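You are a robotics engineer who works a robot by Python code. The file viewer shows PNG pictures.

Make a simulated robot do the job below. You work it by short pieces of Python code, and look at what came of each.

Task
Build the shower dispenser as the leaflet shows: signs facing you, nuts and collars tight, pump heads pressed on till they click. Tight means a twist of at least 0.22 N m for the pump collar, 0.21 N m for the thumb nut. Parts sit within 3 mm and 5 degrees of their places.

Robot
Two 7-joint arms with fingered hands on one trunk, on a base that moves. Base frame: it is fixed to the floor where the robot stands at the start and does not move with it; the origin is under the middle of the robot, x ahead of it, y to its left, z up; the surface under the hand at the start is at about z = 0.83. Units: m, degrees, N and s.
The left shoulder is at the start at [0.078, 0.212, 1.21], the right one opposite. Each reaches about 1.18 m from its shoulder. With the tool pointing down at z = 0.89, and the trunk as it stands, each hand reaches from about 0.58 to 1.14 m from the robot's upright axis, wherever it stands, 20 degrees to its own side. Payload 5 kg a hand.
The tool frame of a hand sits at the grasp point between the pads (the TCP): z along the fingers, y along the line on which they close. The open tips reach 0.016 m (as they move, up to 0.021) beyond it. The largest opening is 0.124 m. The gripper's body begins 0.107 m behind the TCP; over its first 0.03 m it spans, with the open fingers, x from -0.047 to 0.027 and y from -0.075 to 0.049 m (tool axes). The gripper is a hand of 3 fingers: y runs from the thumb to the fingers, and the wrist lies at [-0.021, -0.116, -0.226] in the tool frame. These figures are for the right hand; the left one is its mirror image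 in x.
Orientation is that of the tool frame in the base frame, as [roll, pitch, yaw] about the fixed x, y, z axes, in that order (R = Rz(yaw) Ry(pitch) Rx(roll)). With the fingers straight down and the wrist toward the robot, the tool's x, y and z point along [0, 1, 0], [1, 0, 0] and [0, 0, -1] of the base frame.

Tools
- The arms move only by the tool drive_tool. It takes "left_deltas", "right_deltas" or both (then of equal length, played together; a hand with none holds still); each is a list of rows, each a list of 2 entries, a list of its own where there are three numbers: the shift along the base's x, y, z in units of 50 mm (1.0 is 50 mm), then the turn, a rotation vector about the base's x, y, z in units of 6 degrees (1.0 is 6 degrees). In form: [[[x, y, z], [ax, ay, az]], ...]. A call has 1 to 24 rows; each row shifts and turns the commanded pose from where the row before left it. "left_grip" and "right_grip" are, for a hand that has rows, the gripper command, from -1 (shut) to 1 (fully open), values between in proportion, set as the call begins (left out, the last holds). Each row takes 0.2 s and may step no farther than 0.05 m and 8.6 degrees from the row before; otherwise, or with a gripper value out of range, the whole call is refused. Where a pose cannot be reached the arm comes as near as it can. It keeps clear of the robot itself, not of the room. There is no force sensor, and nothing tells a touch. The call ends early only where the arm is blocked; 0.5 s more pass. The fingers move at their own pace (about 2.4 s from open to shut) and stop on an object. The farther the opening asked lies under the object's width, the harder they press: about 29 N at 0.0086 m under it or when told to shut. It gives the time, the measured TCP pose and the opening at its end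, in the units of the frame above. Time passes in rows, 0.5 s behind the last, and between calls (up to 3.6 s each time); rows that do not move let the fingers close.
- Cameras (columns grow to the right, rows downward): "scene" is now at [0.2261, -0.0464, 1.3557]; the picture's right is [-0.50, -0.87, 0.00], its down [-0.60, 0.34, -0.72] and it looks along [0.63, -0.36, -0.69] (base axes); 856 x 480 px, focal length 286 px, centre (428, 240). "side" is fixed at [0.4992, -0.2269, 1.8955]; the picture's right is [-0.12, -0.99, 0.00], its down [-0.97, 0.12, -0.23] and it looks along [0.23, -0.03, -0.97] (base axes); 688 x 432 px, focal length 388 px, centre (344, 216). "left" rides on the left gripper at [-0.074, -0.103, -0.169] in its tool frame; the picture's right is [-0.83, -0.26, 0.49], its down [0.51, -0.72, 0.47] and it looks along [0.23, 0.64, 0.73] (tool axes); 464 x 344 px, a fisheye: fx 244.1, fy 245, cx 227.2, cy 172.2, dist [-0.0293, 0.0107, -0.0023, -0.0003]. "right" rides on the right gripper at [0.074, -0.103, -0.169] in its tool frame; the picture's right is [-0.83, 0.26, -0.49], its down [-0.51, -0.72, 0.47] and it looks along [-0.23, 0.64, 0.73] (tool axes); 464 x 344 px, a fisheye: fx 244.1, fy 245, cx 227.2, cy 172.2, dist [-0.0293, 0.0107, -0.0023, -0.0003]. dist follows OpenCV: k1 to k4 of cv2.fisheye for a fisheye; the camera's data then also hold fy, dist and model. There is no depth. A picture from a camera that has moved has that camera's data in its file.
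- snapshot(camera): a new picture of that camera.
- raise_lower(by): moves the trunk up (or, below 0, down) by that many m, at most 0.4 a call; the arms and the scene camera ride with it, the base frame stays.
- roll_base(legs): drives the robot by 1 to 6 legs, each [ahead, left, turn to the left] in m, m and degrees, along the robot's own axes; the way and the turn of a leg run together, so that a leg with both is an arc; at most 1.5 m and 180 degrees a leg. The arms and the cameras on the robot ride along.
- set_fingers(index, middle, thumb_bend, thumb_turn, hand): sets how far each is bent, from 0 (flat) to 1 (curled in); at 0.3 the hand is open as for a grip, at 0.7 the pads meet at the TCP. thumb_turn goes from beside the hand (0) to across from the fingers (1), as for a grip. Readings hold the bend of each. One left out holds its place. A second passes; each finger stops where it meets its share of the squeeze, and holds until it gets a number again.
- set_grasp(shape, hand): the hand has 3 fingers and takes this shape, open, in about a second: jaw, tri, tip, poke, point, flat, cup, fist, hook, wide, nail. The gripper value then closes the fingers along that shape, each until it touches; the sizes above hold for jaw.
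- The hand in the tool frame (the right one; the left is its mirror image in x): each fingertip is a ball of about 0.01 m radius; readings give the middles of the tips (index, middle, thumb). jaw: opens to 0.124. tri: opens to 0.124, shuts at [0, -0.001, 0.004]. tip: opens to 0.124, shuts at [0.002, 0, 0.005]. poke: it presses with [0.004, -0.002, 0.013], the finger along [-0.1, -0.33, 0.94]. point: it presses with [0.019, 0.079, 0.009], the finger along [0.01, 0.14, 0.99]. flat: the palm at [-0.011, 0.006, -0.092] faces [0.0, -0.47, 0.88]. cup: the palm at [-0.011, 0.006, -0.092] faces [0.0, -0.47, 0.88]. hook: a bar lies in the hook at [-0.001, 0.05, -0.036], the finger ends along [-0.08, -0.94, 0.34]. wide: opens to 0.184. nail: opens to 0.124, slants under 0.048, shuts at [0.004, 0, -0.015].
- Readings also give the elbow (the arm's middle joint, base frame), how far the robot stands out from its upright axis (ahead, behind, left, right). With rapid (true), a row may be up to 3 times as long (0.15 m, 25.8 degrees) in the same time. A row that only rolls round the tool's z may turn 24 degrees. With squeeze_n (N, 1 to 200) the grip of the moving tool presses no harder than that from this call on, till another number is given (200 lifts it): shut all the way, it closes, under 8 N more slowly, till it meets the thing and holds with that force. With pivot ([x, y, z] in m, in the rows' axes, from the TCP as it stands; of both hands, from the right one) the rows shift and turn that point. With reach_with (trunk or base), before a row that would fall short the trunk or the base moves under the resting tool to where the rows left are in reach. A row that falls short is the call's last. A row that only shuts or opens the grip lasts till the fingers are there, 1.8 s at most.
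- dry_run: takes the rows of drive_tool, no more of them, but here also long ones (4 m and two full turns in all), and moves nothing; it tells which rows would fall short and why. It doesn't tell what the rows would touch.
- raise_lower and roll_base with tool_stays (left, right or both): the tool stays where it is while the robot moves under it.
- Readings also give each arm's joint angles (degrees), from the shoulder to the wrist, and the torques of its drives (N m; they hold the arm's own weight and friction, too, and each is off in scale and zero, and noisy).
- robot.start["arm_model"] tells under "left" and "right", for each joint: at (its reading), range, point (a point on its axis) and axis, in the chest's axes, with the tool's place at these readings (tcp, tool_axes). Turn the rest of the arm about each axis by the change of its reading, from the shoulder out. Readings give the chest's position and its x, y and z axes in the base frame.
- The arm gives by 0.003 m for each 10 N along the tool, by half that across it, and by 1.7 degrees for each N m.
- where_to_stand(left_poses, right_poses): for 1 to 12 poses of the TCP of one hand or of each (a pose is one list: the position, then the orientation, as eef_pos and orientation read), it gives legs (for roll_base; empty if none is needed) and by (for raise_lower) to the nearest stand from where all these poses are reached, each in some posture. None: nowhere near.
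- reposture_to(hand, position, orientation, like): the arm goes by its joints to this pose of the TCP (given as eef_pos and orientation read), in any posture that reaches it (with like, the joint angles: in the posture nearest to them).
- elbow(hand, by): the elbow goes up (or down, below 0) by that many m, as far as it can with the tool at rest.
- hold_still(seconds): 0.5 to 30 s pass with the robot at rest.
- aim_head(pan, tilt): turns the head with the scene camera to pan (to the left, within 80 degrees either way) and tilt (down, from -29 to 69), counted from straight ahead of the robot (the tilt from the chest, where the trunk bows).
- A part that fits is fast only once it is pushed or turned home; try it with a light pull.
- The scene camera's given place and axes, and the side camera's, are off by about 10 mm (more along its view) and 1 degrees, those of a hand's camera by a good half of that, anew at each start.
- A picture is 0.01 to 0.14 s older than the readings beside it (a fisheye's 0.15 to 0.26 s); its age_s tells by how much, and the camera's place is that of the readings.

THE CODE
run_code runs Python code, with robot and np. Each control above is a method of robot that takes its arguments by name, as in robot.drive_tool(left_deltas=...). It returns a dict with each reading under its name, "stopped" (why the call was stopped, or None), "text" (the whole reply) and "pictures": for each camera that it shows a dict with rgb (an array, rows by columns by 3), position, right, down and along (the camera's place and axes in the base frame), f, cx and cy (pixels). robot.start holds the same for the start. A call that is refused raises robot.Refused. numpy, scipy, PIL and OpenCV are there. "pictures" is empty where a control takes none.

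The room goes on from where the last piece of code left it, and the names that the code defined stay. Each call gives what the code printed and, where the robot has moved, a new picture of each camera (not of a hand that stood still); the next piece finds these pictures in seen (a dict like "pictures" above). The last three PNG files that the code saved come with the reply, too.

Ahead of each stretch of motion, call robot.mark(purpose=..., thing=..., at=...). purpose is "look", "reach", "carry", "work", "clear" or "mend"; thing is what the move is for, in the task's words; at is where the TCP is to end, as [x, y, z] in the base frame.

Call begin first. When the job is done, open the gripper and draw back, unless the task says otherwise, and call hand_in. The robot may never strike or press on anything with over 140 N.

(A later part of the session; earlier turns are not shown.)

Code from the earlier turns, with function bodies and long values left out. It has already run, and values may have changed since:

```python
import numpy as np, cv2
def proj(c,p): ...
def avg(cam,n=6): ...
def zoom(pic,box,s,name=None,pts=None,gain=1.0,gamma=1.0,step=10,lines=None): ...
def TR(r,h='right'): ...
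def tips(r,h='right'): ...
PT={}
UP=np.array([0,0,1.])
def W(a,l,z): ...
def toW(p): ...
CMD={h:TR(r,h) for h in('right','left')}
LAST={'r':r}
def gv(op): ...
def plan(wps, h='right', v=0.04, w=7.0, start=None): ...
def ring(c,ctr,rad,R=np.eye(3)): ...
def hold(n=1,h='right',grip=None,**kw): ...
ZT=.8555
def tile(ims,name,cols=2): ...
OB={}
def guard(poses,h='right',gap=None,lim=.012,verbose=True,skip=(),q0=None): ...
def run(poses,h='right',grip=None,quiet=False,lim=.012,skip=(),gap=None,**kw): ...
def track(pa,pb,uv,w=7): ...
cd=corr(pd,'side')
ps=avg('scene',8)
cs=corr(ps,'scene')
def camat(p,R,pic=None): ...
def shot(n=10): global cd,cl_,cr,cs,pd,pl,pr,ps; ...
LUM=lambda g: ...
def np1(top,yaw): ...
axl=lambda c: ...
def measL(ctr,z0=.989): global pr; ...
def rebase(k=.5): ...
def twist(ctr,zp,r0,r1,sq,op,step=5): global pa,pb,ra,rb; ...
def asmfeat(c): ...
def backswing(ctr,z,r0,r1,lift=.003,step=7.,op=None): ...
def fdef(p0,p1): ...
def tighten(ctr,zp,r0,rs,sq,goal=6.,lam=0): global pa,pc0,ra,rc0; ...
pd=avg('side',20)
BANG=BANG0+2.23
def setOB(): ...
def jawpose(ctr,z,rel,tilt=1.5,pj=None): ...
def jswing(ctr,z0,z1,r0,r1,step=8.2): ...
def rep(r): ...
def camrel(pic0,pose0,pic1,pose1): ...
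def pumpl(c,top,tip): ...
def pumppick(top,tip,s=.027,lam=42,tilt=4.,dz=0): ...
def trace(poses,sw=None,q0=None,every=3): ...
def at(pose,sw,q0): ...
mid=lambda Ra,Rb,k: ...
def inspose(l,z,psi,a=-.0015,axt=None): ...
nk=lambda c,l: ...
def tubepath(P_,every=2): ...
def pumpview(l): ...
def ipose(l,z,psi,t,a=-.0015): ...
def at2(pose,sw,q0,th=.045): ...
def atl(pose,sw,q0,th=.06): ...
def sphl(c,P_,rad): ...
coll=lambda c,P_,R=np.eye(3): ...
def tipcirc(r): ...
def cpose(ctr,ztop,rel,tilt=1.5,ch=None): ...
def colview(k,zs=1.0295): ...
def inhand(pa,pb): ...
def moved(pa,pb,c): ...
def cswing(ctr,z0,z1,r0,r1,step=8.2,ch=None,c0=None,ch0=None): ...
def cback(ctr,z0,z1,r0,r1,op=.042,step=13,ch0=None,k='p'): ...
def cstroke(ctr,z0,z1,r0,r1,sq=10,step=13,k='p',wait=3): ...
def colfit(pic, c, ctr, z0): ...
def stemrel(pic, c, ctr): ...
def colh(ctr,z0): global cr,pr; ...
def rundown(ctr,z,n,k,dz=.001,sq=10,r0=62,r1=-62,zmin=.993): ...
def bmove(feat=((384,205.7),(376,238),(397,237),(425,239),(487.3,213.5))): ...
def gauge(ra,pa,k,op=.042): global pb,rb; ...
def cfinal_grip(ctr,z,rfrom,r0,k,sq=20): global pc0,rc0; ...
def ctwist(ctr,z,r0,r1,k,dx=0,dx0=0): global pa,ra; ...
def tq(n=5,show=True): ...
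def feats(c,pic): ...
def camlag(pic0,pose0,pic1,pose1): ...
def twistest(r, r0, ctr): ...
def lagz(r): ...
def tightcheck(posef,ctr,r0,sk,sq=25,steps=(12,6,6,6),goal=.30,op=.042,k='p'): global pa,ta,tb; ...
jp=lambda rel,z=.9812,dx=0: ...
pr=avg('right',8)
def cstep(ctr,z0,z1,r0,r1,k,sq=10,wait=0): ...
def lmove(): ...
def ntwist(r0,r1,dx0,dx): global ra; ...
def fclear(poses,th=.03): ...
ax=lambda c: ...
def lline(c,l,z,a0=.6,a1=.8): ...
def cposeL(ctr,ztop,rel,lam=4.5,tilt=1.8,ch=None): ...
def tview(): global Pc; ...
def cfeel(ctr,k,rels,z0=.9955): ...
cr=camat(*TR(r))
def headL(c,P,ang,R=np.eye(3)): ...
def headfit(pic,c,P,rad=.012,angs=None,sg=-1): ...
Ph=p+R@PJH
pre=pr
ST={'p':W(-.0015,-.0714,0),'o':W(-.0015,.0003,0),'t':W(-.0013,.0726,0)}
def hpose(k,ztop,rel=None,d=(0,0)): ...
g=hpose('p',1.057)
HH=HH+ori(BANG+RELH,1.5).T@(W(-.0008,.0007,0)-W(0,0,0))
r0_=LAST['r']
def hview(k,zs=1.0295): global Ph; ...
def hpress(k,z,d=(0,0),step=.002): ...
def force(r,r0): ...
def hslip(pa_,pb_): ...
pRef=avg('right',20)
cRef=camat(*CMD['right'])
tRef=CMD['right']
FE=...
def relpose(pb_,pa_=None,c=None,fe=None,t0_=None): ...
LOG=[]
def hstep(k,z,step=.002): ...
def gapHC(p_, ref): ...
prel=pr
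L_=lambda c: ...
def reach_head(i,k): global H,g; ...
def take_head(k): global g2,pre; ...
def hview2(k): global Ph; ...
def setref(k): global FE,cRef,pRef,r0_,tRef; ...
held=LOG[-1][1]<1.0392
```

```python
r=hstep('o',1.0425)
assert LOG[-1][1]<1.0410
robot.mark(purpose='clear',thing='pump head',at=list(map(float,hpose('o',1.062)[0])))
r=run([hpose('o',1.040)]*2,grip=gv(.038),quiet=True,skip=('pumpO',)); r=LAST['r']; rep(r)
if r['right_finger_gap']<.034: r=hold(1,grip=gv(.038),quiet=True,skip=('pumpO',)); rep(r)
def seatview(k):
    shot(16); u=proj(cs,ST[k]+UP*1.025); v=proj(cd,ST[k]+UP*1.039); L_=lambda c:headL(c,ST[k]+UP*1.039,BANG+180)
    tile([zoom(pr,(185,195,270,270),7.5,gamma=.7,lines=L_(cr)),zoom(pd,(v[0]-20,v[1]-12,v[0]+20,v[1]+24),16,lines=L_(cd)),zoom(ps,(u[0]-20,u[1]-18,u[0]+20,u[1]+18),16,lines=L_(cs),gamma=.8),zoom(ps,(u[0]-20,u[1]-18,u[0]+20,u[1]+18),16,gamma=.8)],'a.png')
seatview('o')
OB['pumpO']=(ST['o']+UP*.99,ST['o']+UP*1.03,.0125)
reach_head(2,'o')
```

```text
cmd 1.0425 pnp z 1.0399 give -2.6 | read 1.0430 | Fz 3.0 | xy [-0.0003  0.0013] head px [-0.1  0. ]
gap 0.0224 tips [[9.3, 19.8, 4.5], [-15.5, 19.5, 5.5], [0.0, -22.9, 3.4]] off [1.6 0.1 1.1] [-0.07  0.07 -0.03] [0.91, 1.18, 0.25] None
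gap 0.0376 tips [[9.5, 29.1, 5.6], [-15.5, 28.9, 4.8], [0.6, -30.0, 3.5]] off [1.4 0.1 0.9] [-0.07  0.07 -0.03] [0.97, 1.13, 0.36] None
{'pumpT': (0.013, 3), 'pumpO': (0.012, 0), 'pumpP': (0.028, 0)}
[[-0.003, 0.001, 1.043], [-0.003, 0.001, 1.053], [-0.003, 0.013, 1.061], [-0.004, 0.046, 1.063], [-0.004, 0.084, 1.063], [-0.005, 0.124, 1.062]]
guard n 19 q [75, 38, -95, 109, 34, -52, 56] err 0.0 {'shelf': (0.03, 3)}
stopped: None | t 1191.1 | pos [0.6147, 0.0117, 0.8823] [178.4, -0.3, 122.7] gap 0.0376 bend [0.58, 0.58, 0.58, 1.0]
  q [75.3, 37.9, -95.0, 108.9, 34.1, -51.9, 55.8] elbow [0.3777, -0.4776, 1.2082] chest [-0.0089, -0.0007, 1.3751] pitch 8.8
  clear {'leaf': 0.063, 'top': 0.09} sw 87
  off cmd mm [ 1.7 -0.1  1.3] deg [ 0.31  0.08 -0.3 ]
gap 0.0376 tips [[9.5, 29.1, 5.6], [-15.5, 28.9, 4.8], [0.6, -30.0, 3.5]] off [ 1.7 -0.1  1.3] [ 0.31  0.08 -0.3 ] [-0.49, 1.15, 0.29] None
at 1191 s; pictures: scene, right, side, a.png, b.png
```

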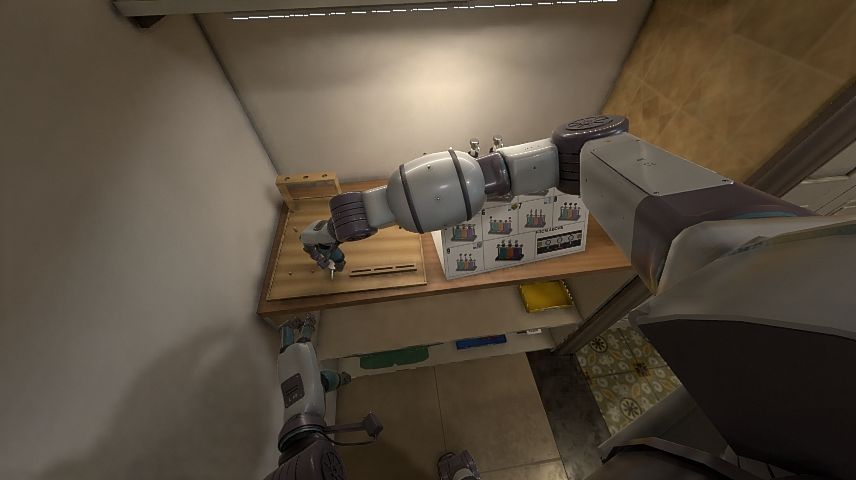

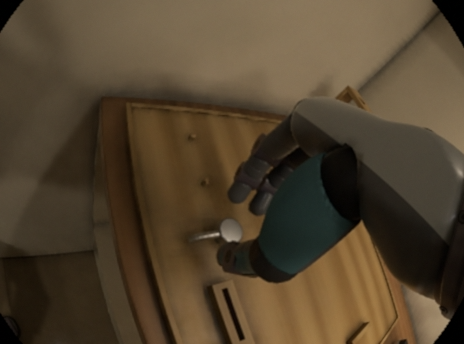

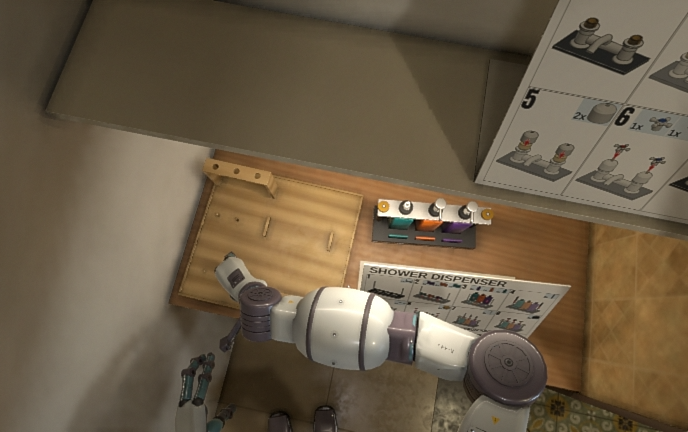

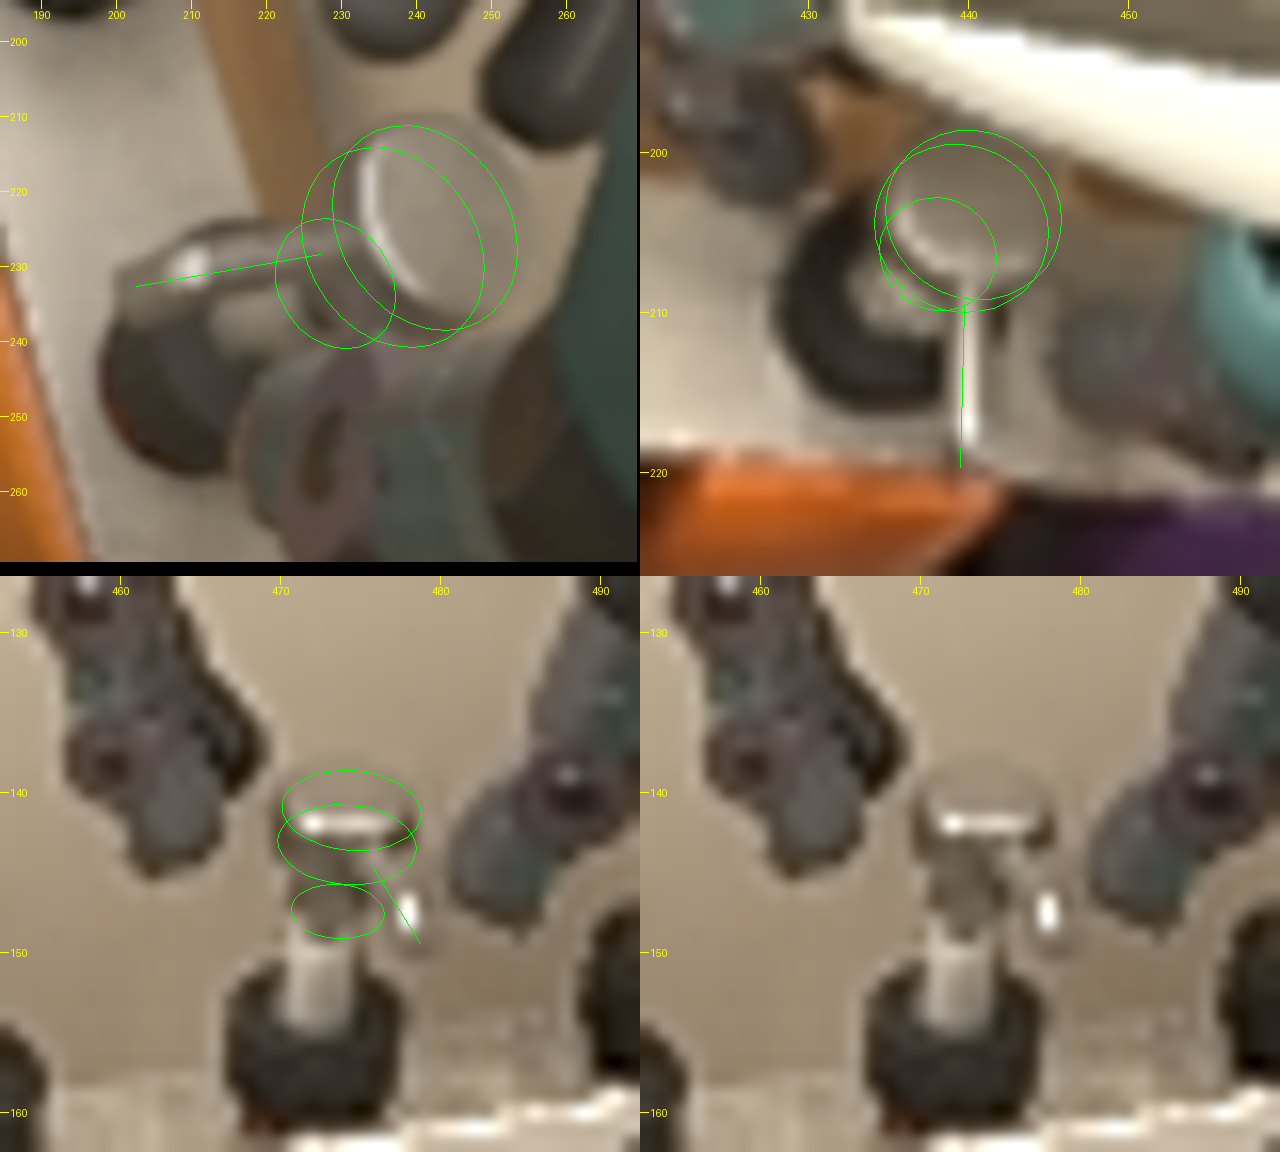

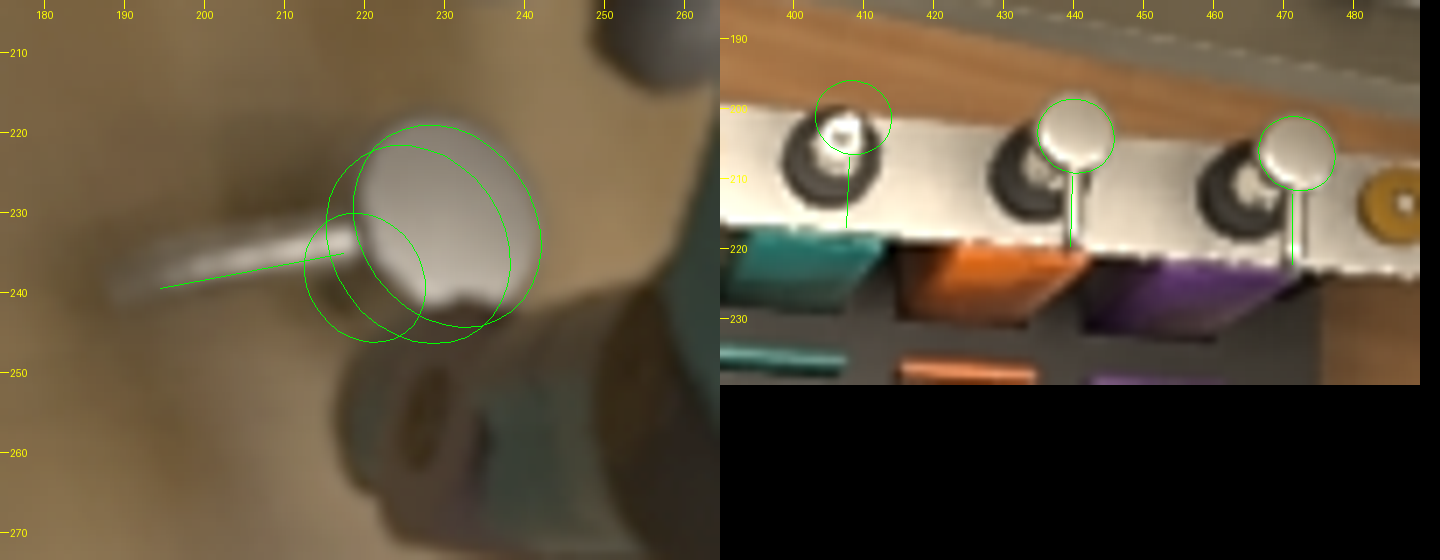

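```python
RELH=53.6
take_head('t')
hview2('t')
```

```text
gap 0.0376 tips [[9.5, 29.1, 5.6], [-15.5, 28.9, 4.8], [0.6, -30.0, 3.5]] off [ 0.5 -0.6  1.6] [ 0.22  0.02 -0.3 ] [-0.49, 1.13, 0.44] None
gap 0.0161 tips [[8.0, 17.7, 5.0], [-15.7, 16.5, 5.8], [0.8, -18.5, 3.2]] off [ 0.7 -0.6  1.4] [ 0.22  0.02 -0.4 ] [-0.28, 1.09, 0.44] None
(array([-0.003 ,  0.0011]), np.float64(0.01995232745026251))
{'pumpT': (0.016, 14)}
[[-0.052, 0.26, 1.042], [-0.035, 0.222, 1.051], [-0.018, 0.183, 1.059], [-0.008, 0.149, 1.063], [-0.005, 0.12, 1.063], [-0.003, 0.099, 1.062], [-0.003, 0.087, 1.06], [-0.003, 0.077, 1.057], [-0.003, 0.074, 1.056]]
guard n 18 q [91, 66, -90, 88, 104, -47, -28] err 0.0 {'shelf': (0.03, 13)}
stopped: None | t 1197.7 | pos [0.7302, -0.4092, 1.0576] [178.6, 0.2, 131.6] gap 0.0142 bend [0.66, 0.66, 0.64, 1.0]
  q [88.7, 66.3, -87.5, 88.1, 102.5, -47.6, -27.0] elbow [0.2313, -0.6346, 1.3343] chest [-0.0093, -0.0007, 1.3754] pitch 8.7
  clear {'shelf': 0.035, 'back': 0.089, 'right': 0.092} sw 92
  off cmd mm [ 2.4 -0.7  1.1] deg [-0.22 -0.06 -0.43]
gap 0.0142 tips [[7.9, 17.9, 5.0], [-16.3, 15.0, 5.1], [0.0, -18.8, 3.0]] off [ 2.4 -0.7  1.1] [-0.22 -0.06 -0.43] [0.8, 1.25, 0.42] None
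head top [0.0012 0.0724 1.0581]
at 1198 s; pictures: scene, right, side, a.png
```

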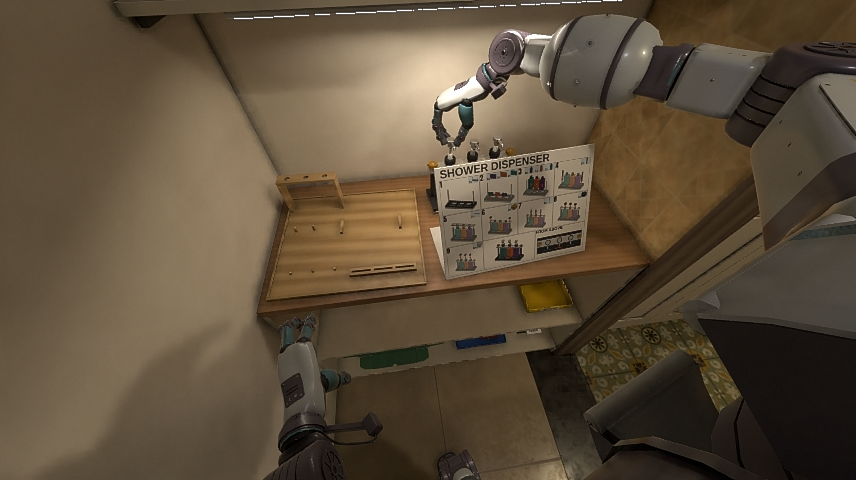

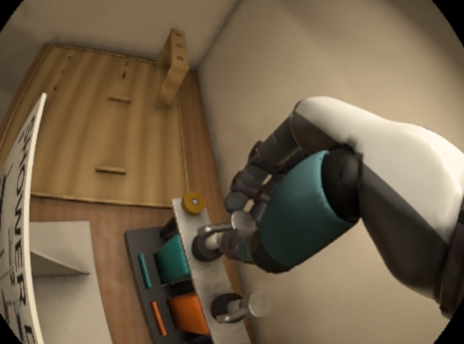

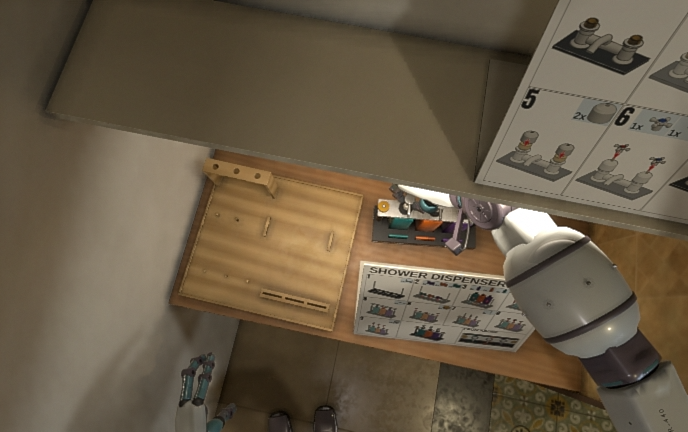

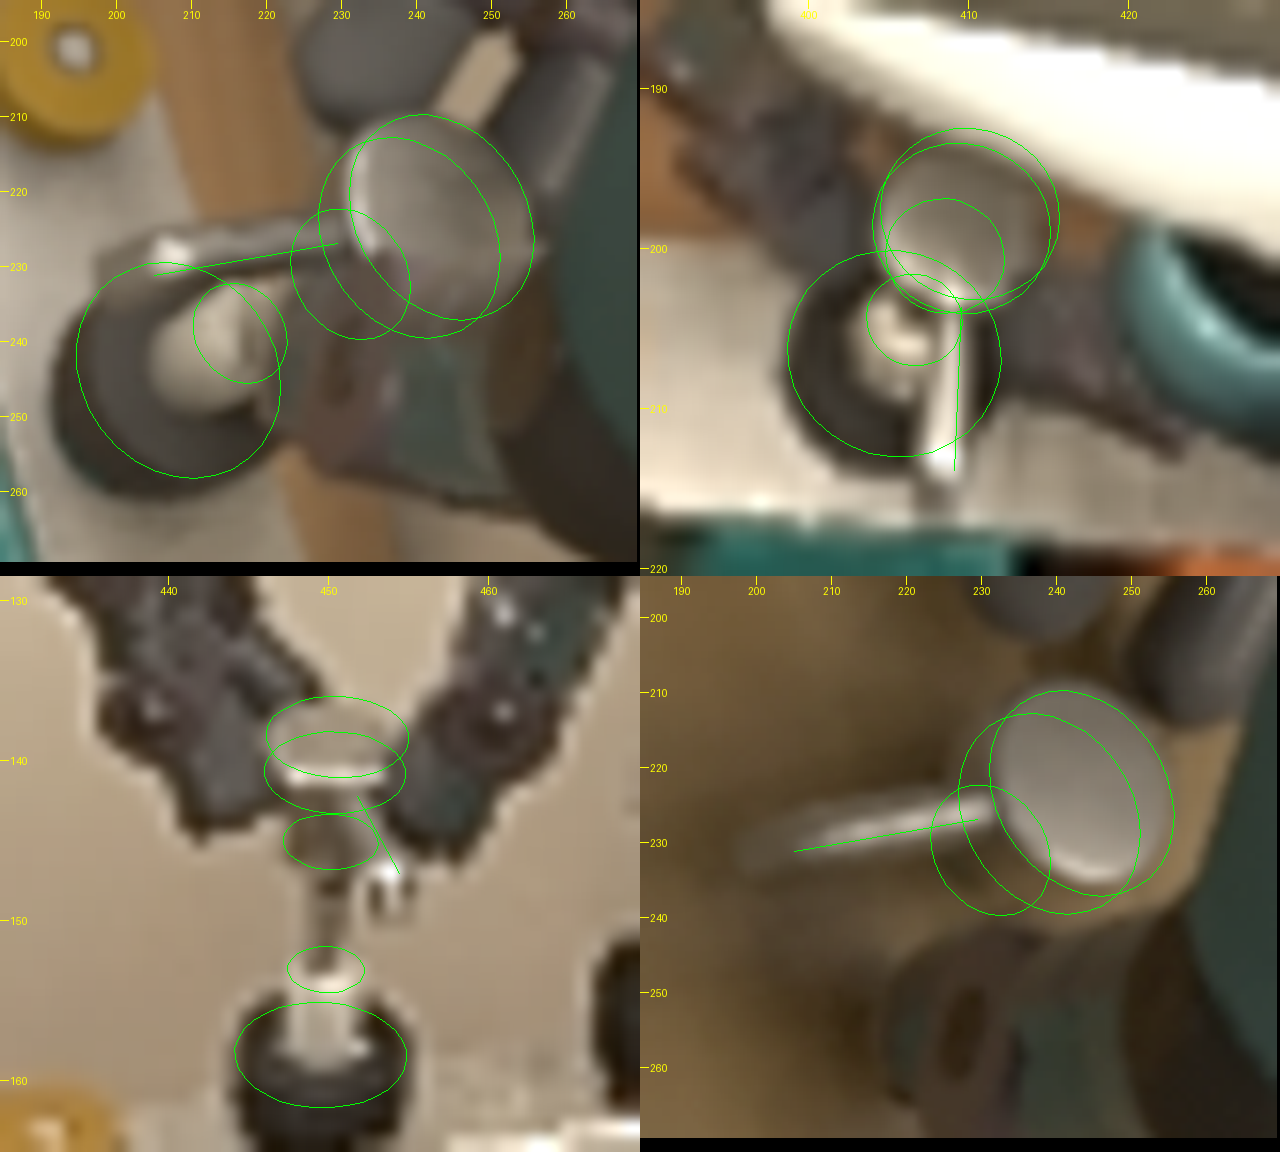

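```python
pRefO,cRefO=pRef,cRef
RELH=55.2; ST['t']=W(-.0013,.0723,0)
r=run(plan([(*hpose('t',1.0535),.004,2)]),lim=.008,skip=('pumpT',),quiet=True); setref('t')
r=hstep('t',1.046,step=.004)
if LOG[-1][1]<1.0485:
    robot.mark(purpose='work',thing='pump head',at=list(map(float,hpose('t',1.039)[0])))
    r=hstep('t',1.023,step=.004)
hview('t')
L_=lambda c,k:headL(c,ST[k]+UP*1.039,BANG+180)+coll(c,ST[k]+UP*.9935)
tile([zoom(pRefO,(205,278,285,335),9,lines=L_(cRefO,'p'),gamma=.75),zoom(pRef,(205,278,285,335),9,lines=L_(cRef,'o'),gamma=.75),zoom(pRefO,(205,278,285,335),9,gamma=.75),zoom(pRef,(205,278,285,335),9,gamma=.75)],'b.png')
```

```text
11 features
cmd 1.0460 pnp z 1.0477 give 1.7 | read 1.0478 | Fz -3.2 | xy [-0.001   0.0722] head px [0.2 0. ]
cmd 1.0230 pnp z 1.0353 give 12.3 | read 1.0378 | Fz -23.9 | xy [0.0019 0.0732] head px [ 1.3 -0.3]
head top [-0.0001  0.0723  1.0378]
at 1202 s; pictures: scene, right, side, a.png, b.png
```

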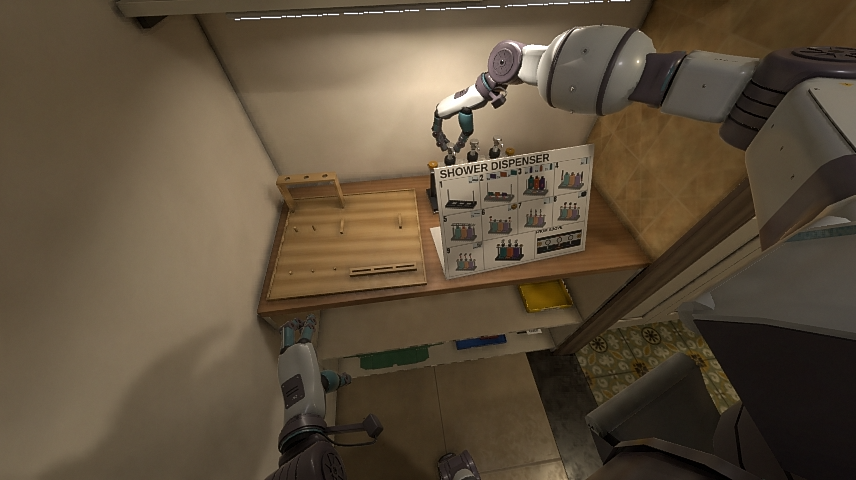

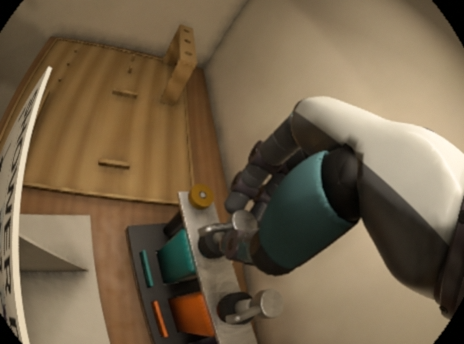

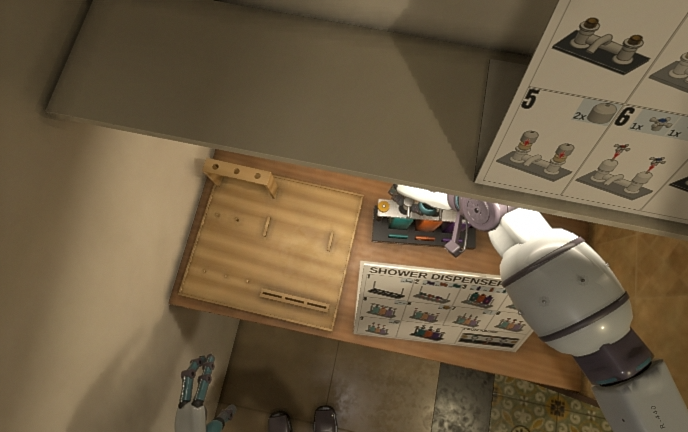

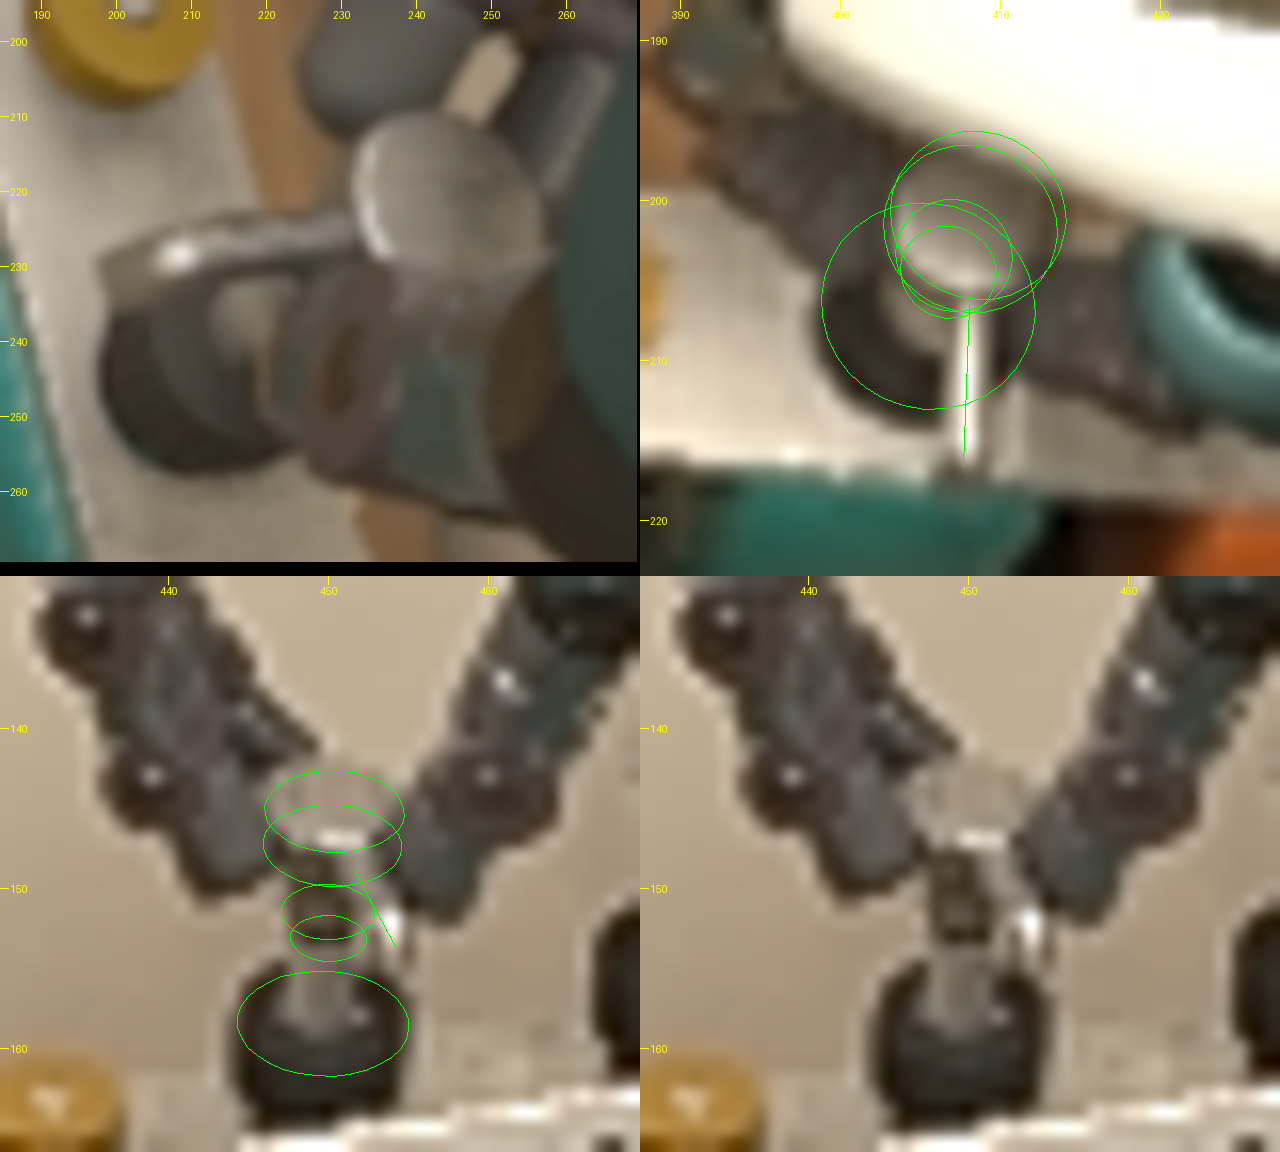

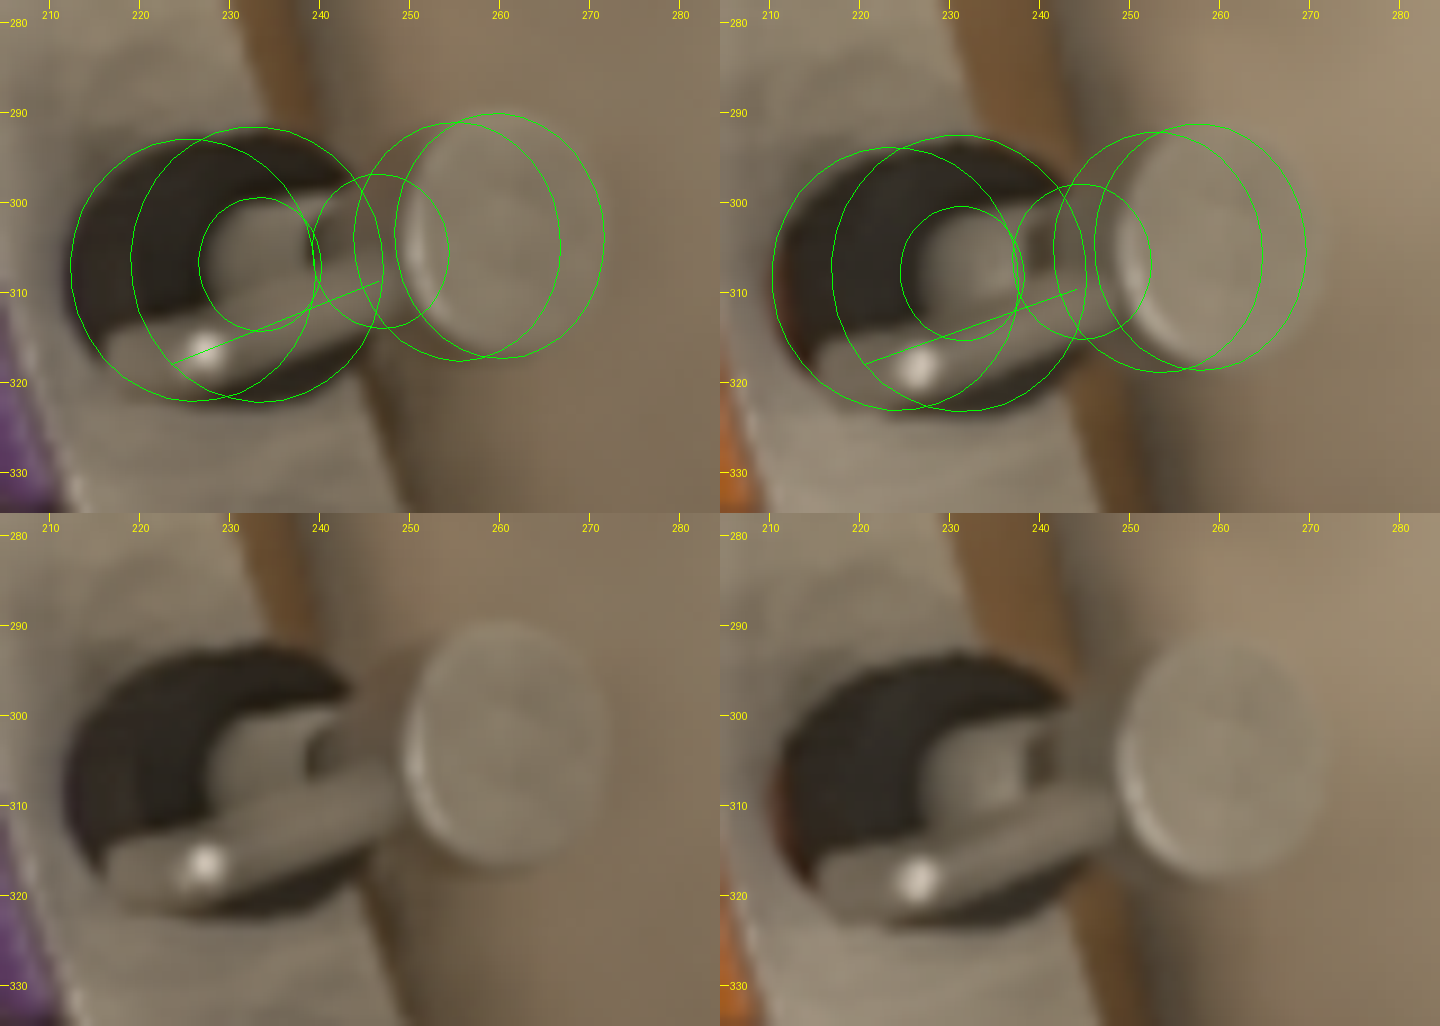

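```python
r=hstep('t',1.0418,step=.008)
assert LOG[-1][1]<1.0408
r=hstep('t',1.026,step=.006)
robot.mark(purpose='clear',thing='pump head',at=list(map(float,hpose('t',1.06)[0])))
r=run(plan([(*hpose('t',1.0365),.008)]),quiet=True,skip=('pumpT',),lim=.008)
r=hold(1,grip=gv(.038),quiet=True,skip=('pumpT',)); rep(r)
seatview('t'); prelT=pr; cT=cr
def hc(p_):
    # head top against collar, relative to the purple one's picture
    return [np.round(track(prel,p_,uv,w)[0]-uv,1).tolist() for uv,w in (((243,214),6),((252,228),6),((235,229),5),((202,252),6),((214,238),3))]
print(hc(prelT))
tile([zoom(p_,(190,200,265,265),9,gamma=.7,step=5) for p_ in (prel,prelT)],'b.png')
```

```text
cmd 1.0418 pnp z 1.0405 give -1.3 | read 1.0430 | Fz 5.2 | xy [0.0004 0.0719] head px [0.2 0. ]
cmd 1.0260 pnp z 1.0361 give 10.1 | read 1.0399 | Fz -19.0 | xy [0.0017 0.0734] head px [ 1.2 -0.3]
gap 0.0395 tips [[8.9, 29.2, 5.7], [-15.1, 29.4, 5.9], [1.1, -30.7, 3.0]] off [2.8 0.1 2. ] [-0.07  0.07 -0.23] [0.79, 1.23, 0.39] None
[[-0.2, -1.0], [0.2, -0.9], [0.1, -0.8], [-0.2, -0.7], [0.4, 0.2]]
at 1207 s; pictures: scene, right, side, a.png, b.png
```

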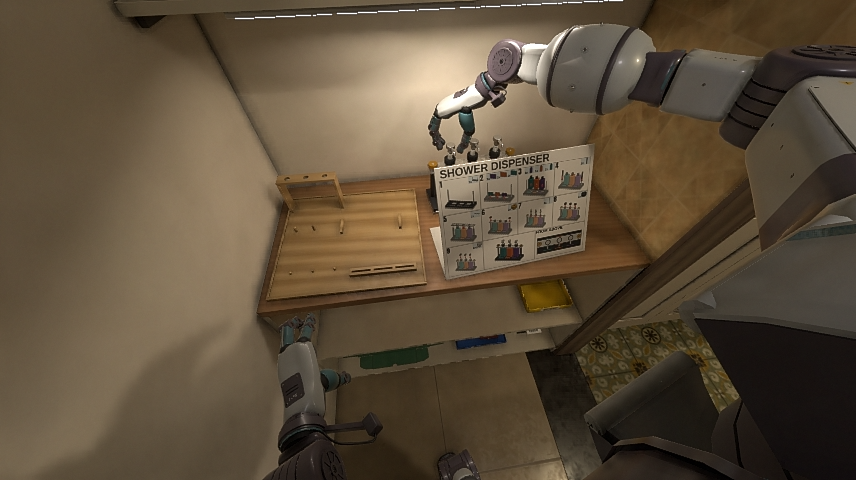

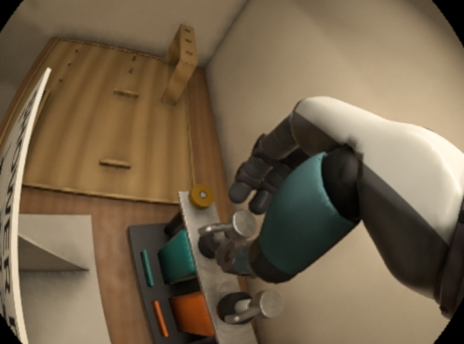

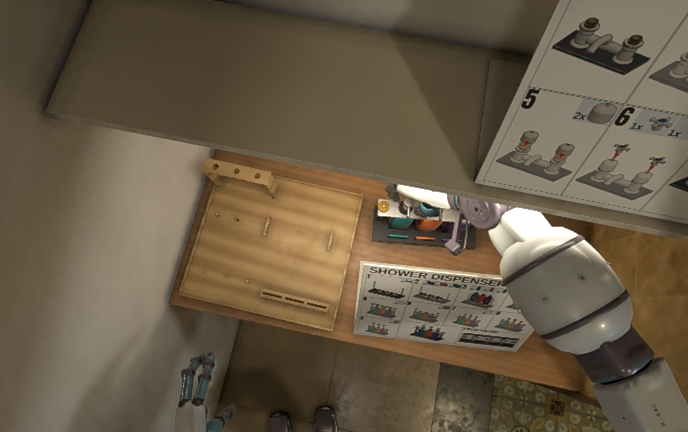

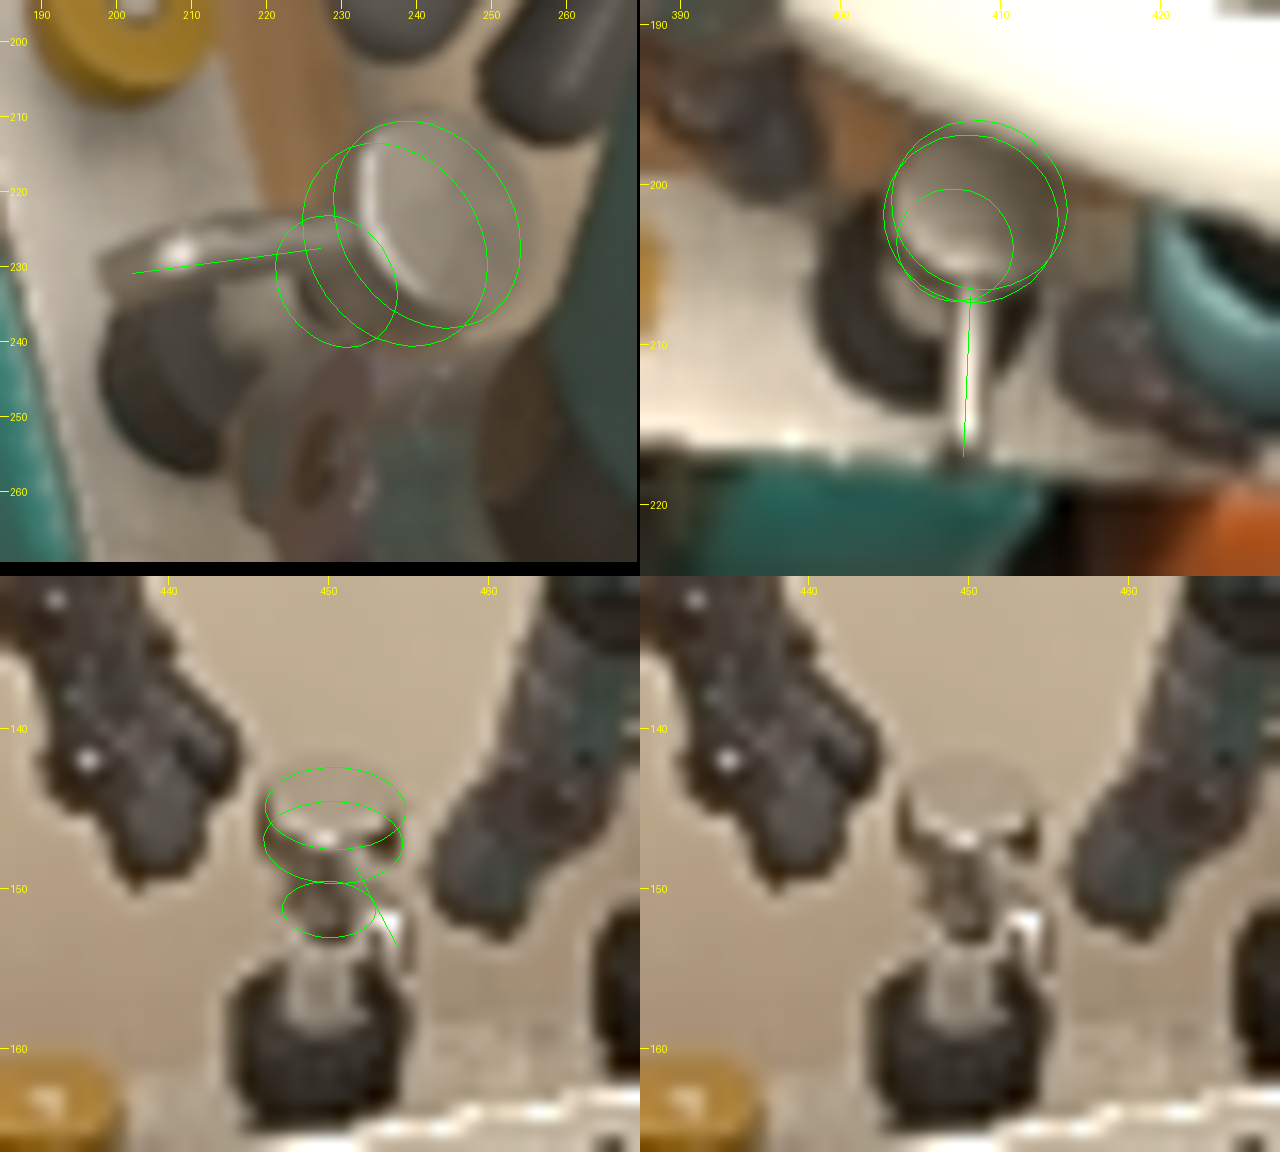

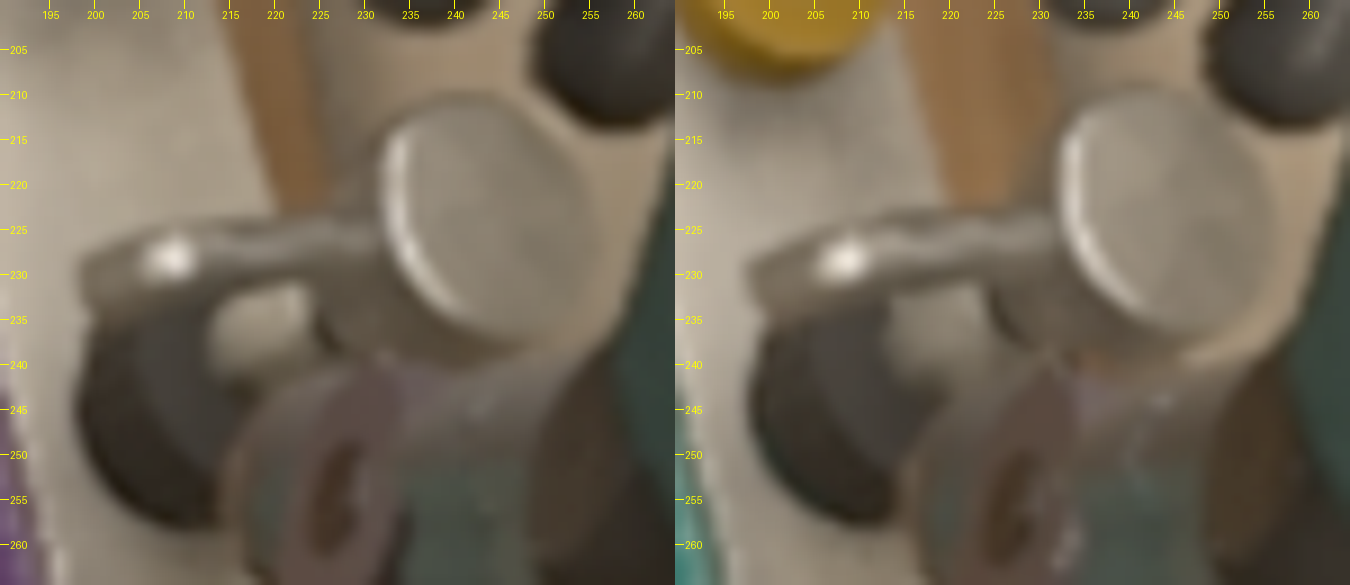

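```python
OB['pumpT']=(ST['t']+UP*.99,ST['t']+UP*1.03,.0125)
TH=np.array([.0006,-.0305,.0032]); R=CMD['right'][1]
def tpose(zball,k='o'):
    return ST[k]+np.array([-.001,0,0])+UP*zball-R@TH,R
p0=CMD['right'][0]
wps=[(p0*[1,1,0]+UP*1.062,R,.012),(tpose(1.058)[0],R,.025),(tpose(1.0535)[0],R,.006)]
P_=plan(wps); print([toW(p).round(3).tolist() for p,_ in P_]); print(guard(P_,skip=('pumpT','pumpO')),fclear(P_),fclear([tpose(1.05)]))
t_=np.array(LAST['r']['right_fingertips']); print([toW(tpose(1.05)[0]+R@x).round(3).tolist() for x in t_])
```

```text
[[-0.003, 0.073, 1.04], [-0.003, 0.073, 1.049], [-0.002, 0.07, 1.059], [0.004, 0.055, 1.062], [0.012, 0.035, 1.062], [0.015, 0.025, 1.059], [0.015, 0.025, 1.057]]
guard n 7 q [89, 67, -87, 81, 110, -51, -38] err 0.0 {'shelf': (0.022, 4)}
True {'pumpT': (0.011, 0), 'pumpO': (0.0, 6)} {'pumpT': (0.016, 0), 'pumpO': (-0.003, 0)}
[[0.025, 0.054, 1.049], [0.045, 0.04, 1.049], [-0.003, 0.0, 1.05]]
at 1207 s; pictures: none, as the robot has not moved
```

```python
robot.mark(purpose='work',thing='pump head',at=list(map(float,tpose(1.05)[0])))
r=run(P_,lim=.008,skip=('pumpT','pumpO'),quiet=True); rep(r); r0_=r; print(toW(tips(r)[2]).round(4))
shot(12); pU=pr; psU=ps; u=proj(cs,ST['o']+UP*1.035)
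imU=[zoom(pr,(190,215,290,300),6.5,gamma=.7),zoom(ps,(u[0]-22,u[1]-20,u[0]+22,u[1]+20),14,gamma=.8)]
th=toW(tips(r)[2]); assert abs(th[0]+.001)<.004 and abs(th[1])<.004
r=run(plan([(*tpose(1.037),.004)]),lim=.008,skip=('pumpT','pumpO'),quiet=True); rep(r); print(toW(tips(r)[2]).round(4),force(r,r0_)[0][:3],bmove())
shot(12)
tile(imU+[zoom(pr,(190,215,290,300),6.5,gamma=.7),zoom(ps,(u[0]-22,u[1]-20,u[0]+22,u[1]+20),14,gamma=.8)],'a.png')
```

```text
gap 0.0388 tips [[8.9, 29.2, 5.7], [-15.7, 28.6, 5.7], [1.1, -30.7, 3.0]] off [ 0.5 -0.6  1.2] [ 0.    0.14 -0.23] [0.9, 1.31, 0.36] None
[-0.0025 -0.0002  1.055 ]
gap 0.0381 tips [[8.9, 29.2, 5.7], [-15.7, 28.6, 5.7], [-0.5, -30.8, 4.6]] off [-0.9  0.8 14.4] [-1.11  0.88 -0.33] [-0.62, 0.52, -0.24] None
[-0.0029 -0.0002  1.0507] [  5.6    2.8  -25.73] [[0.05, -0.03], [0.05, 0.19], [-0.04, 0.03], [-0.5, 0.0], None]
at 1210 s; pictures: scene, right, left, side, a.png
```

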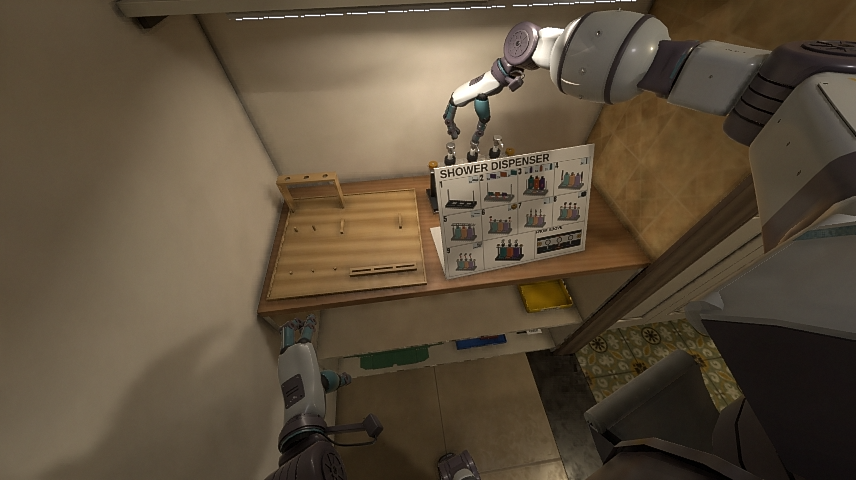

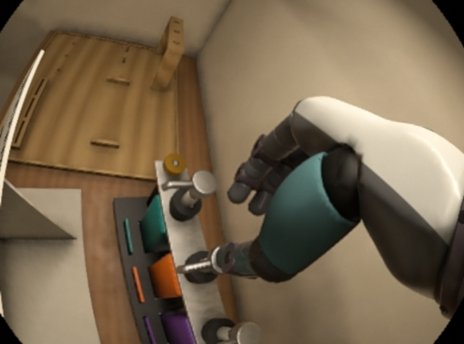

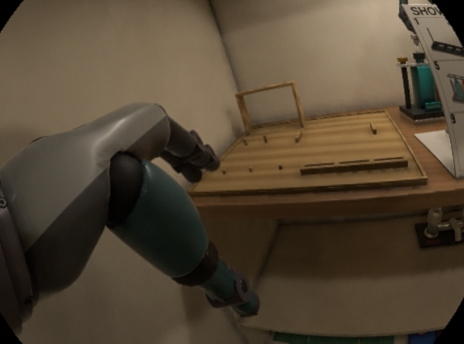

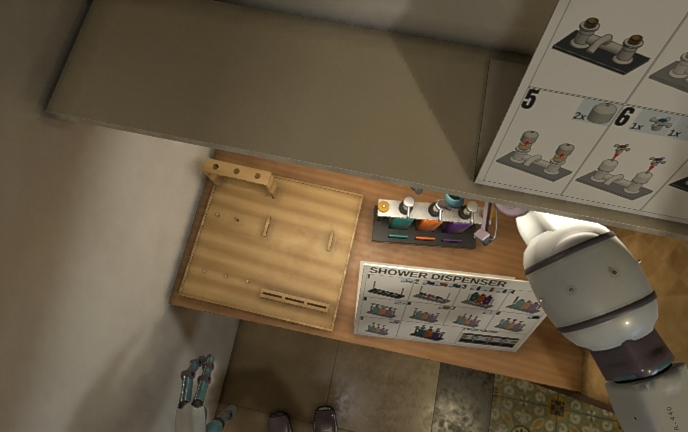

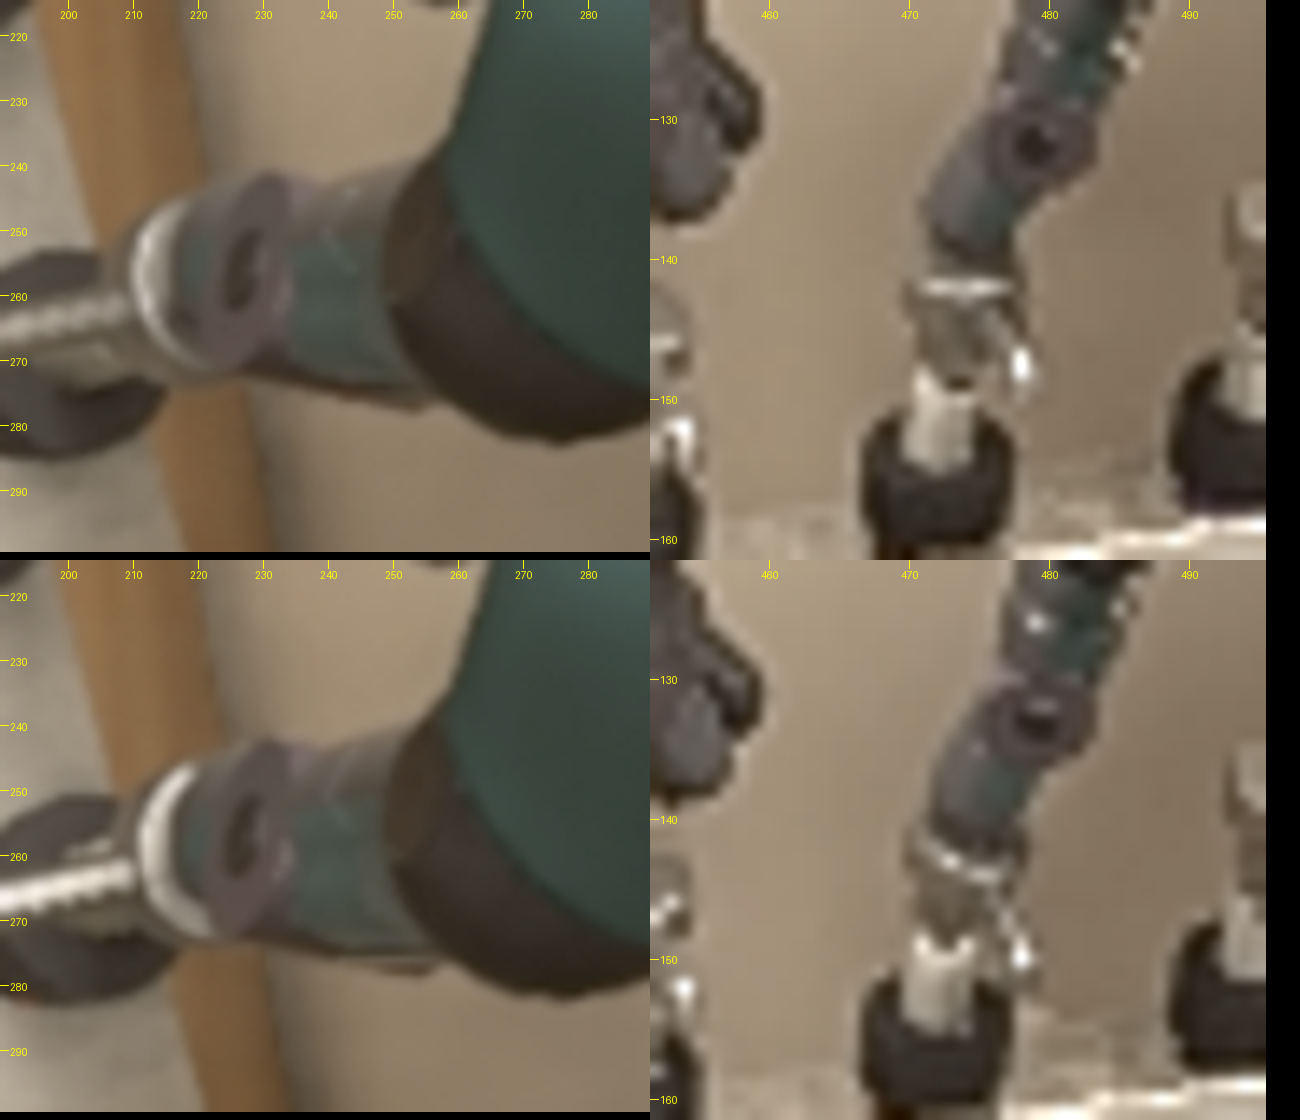

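```python
robot.mark(purpose='clear',thing='pump head',at=list(map(float,tpose(1.058)[0])))
pP=pr; psP=ps
r=run(plan([(*tpose(1.0585),.008)]),lim=.008,skip=('pumpT','pumpO'),quiet=True); rep(r)
shot(24)
L_=lambda c:sum([headL(c,ST[k]+UP*1.04,BANG+180)[::3] for k in 'top'],[])
tile([zoom(pU,(155,160,275,340),4.5,gamma=.75),zoom(pP,(155,160,275,340),4.5,gamma=.75),zoom(pr,(155,160,275,340),4.5,gamma=.75)],'a.png',cols=3)
tile([zoom(psU,(440,128,510,165),14,gamma=.8),zoom(ps,(440,128,510,165),14,gamma=.8)],'b.png',cols=1)
zoom(pd,(395,188,485,228),14,'c.png',lines=L_(cd))
```

```text
gap 0.0368 tips [[8.9, 29.2, 5.7], [-15.7, 28.6, 5.7], [-0.4, -29.8, 3.7]] off [2.2 0.3 0.9] [-0.21  0.08 -0.13] [1.03, 1.25, 0.26] None
at 1212 s; pictures: scene, right, left, side, a.png, b.png, c.png
```

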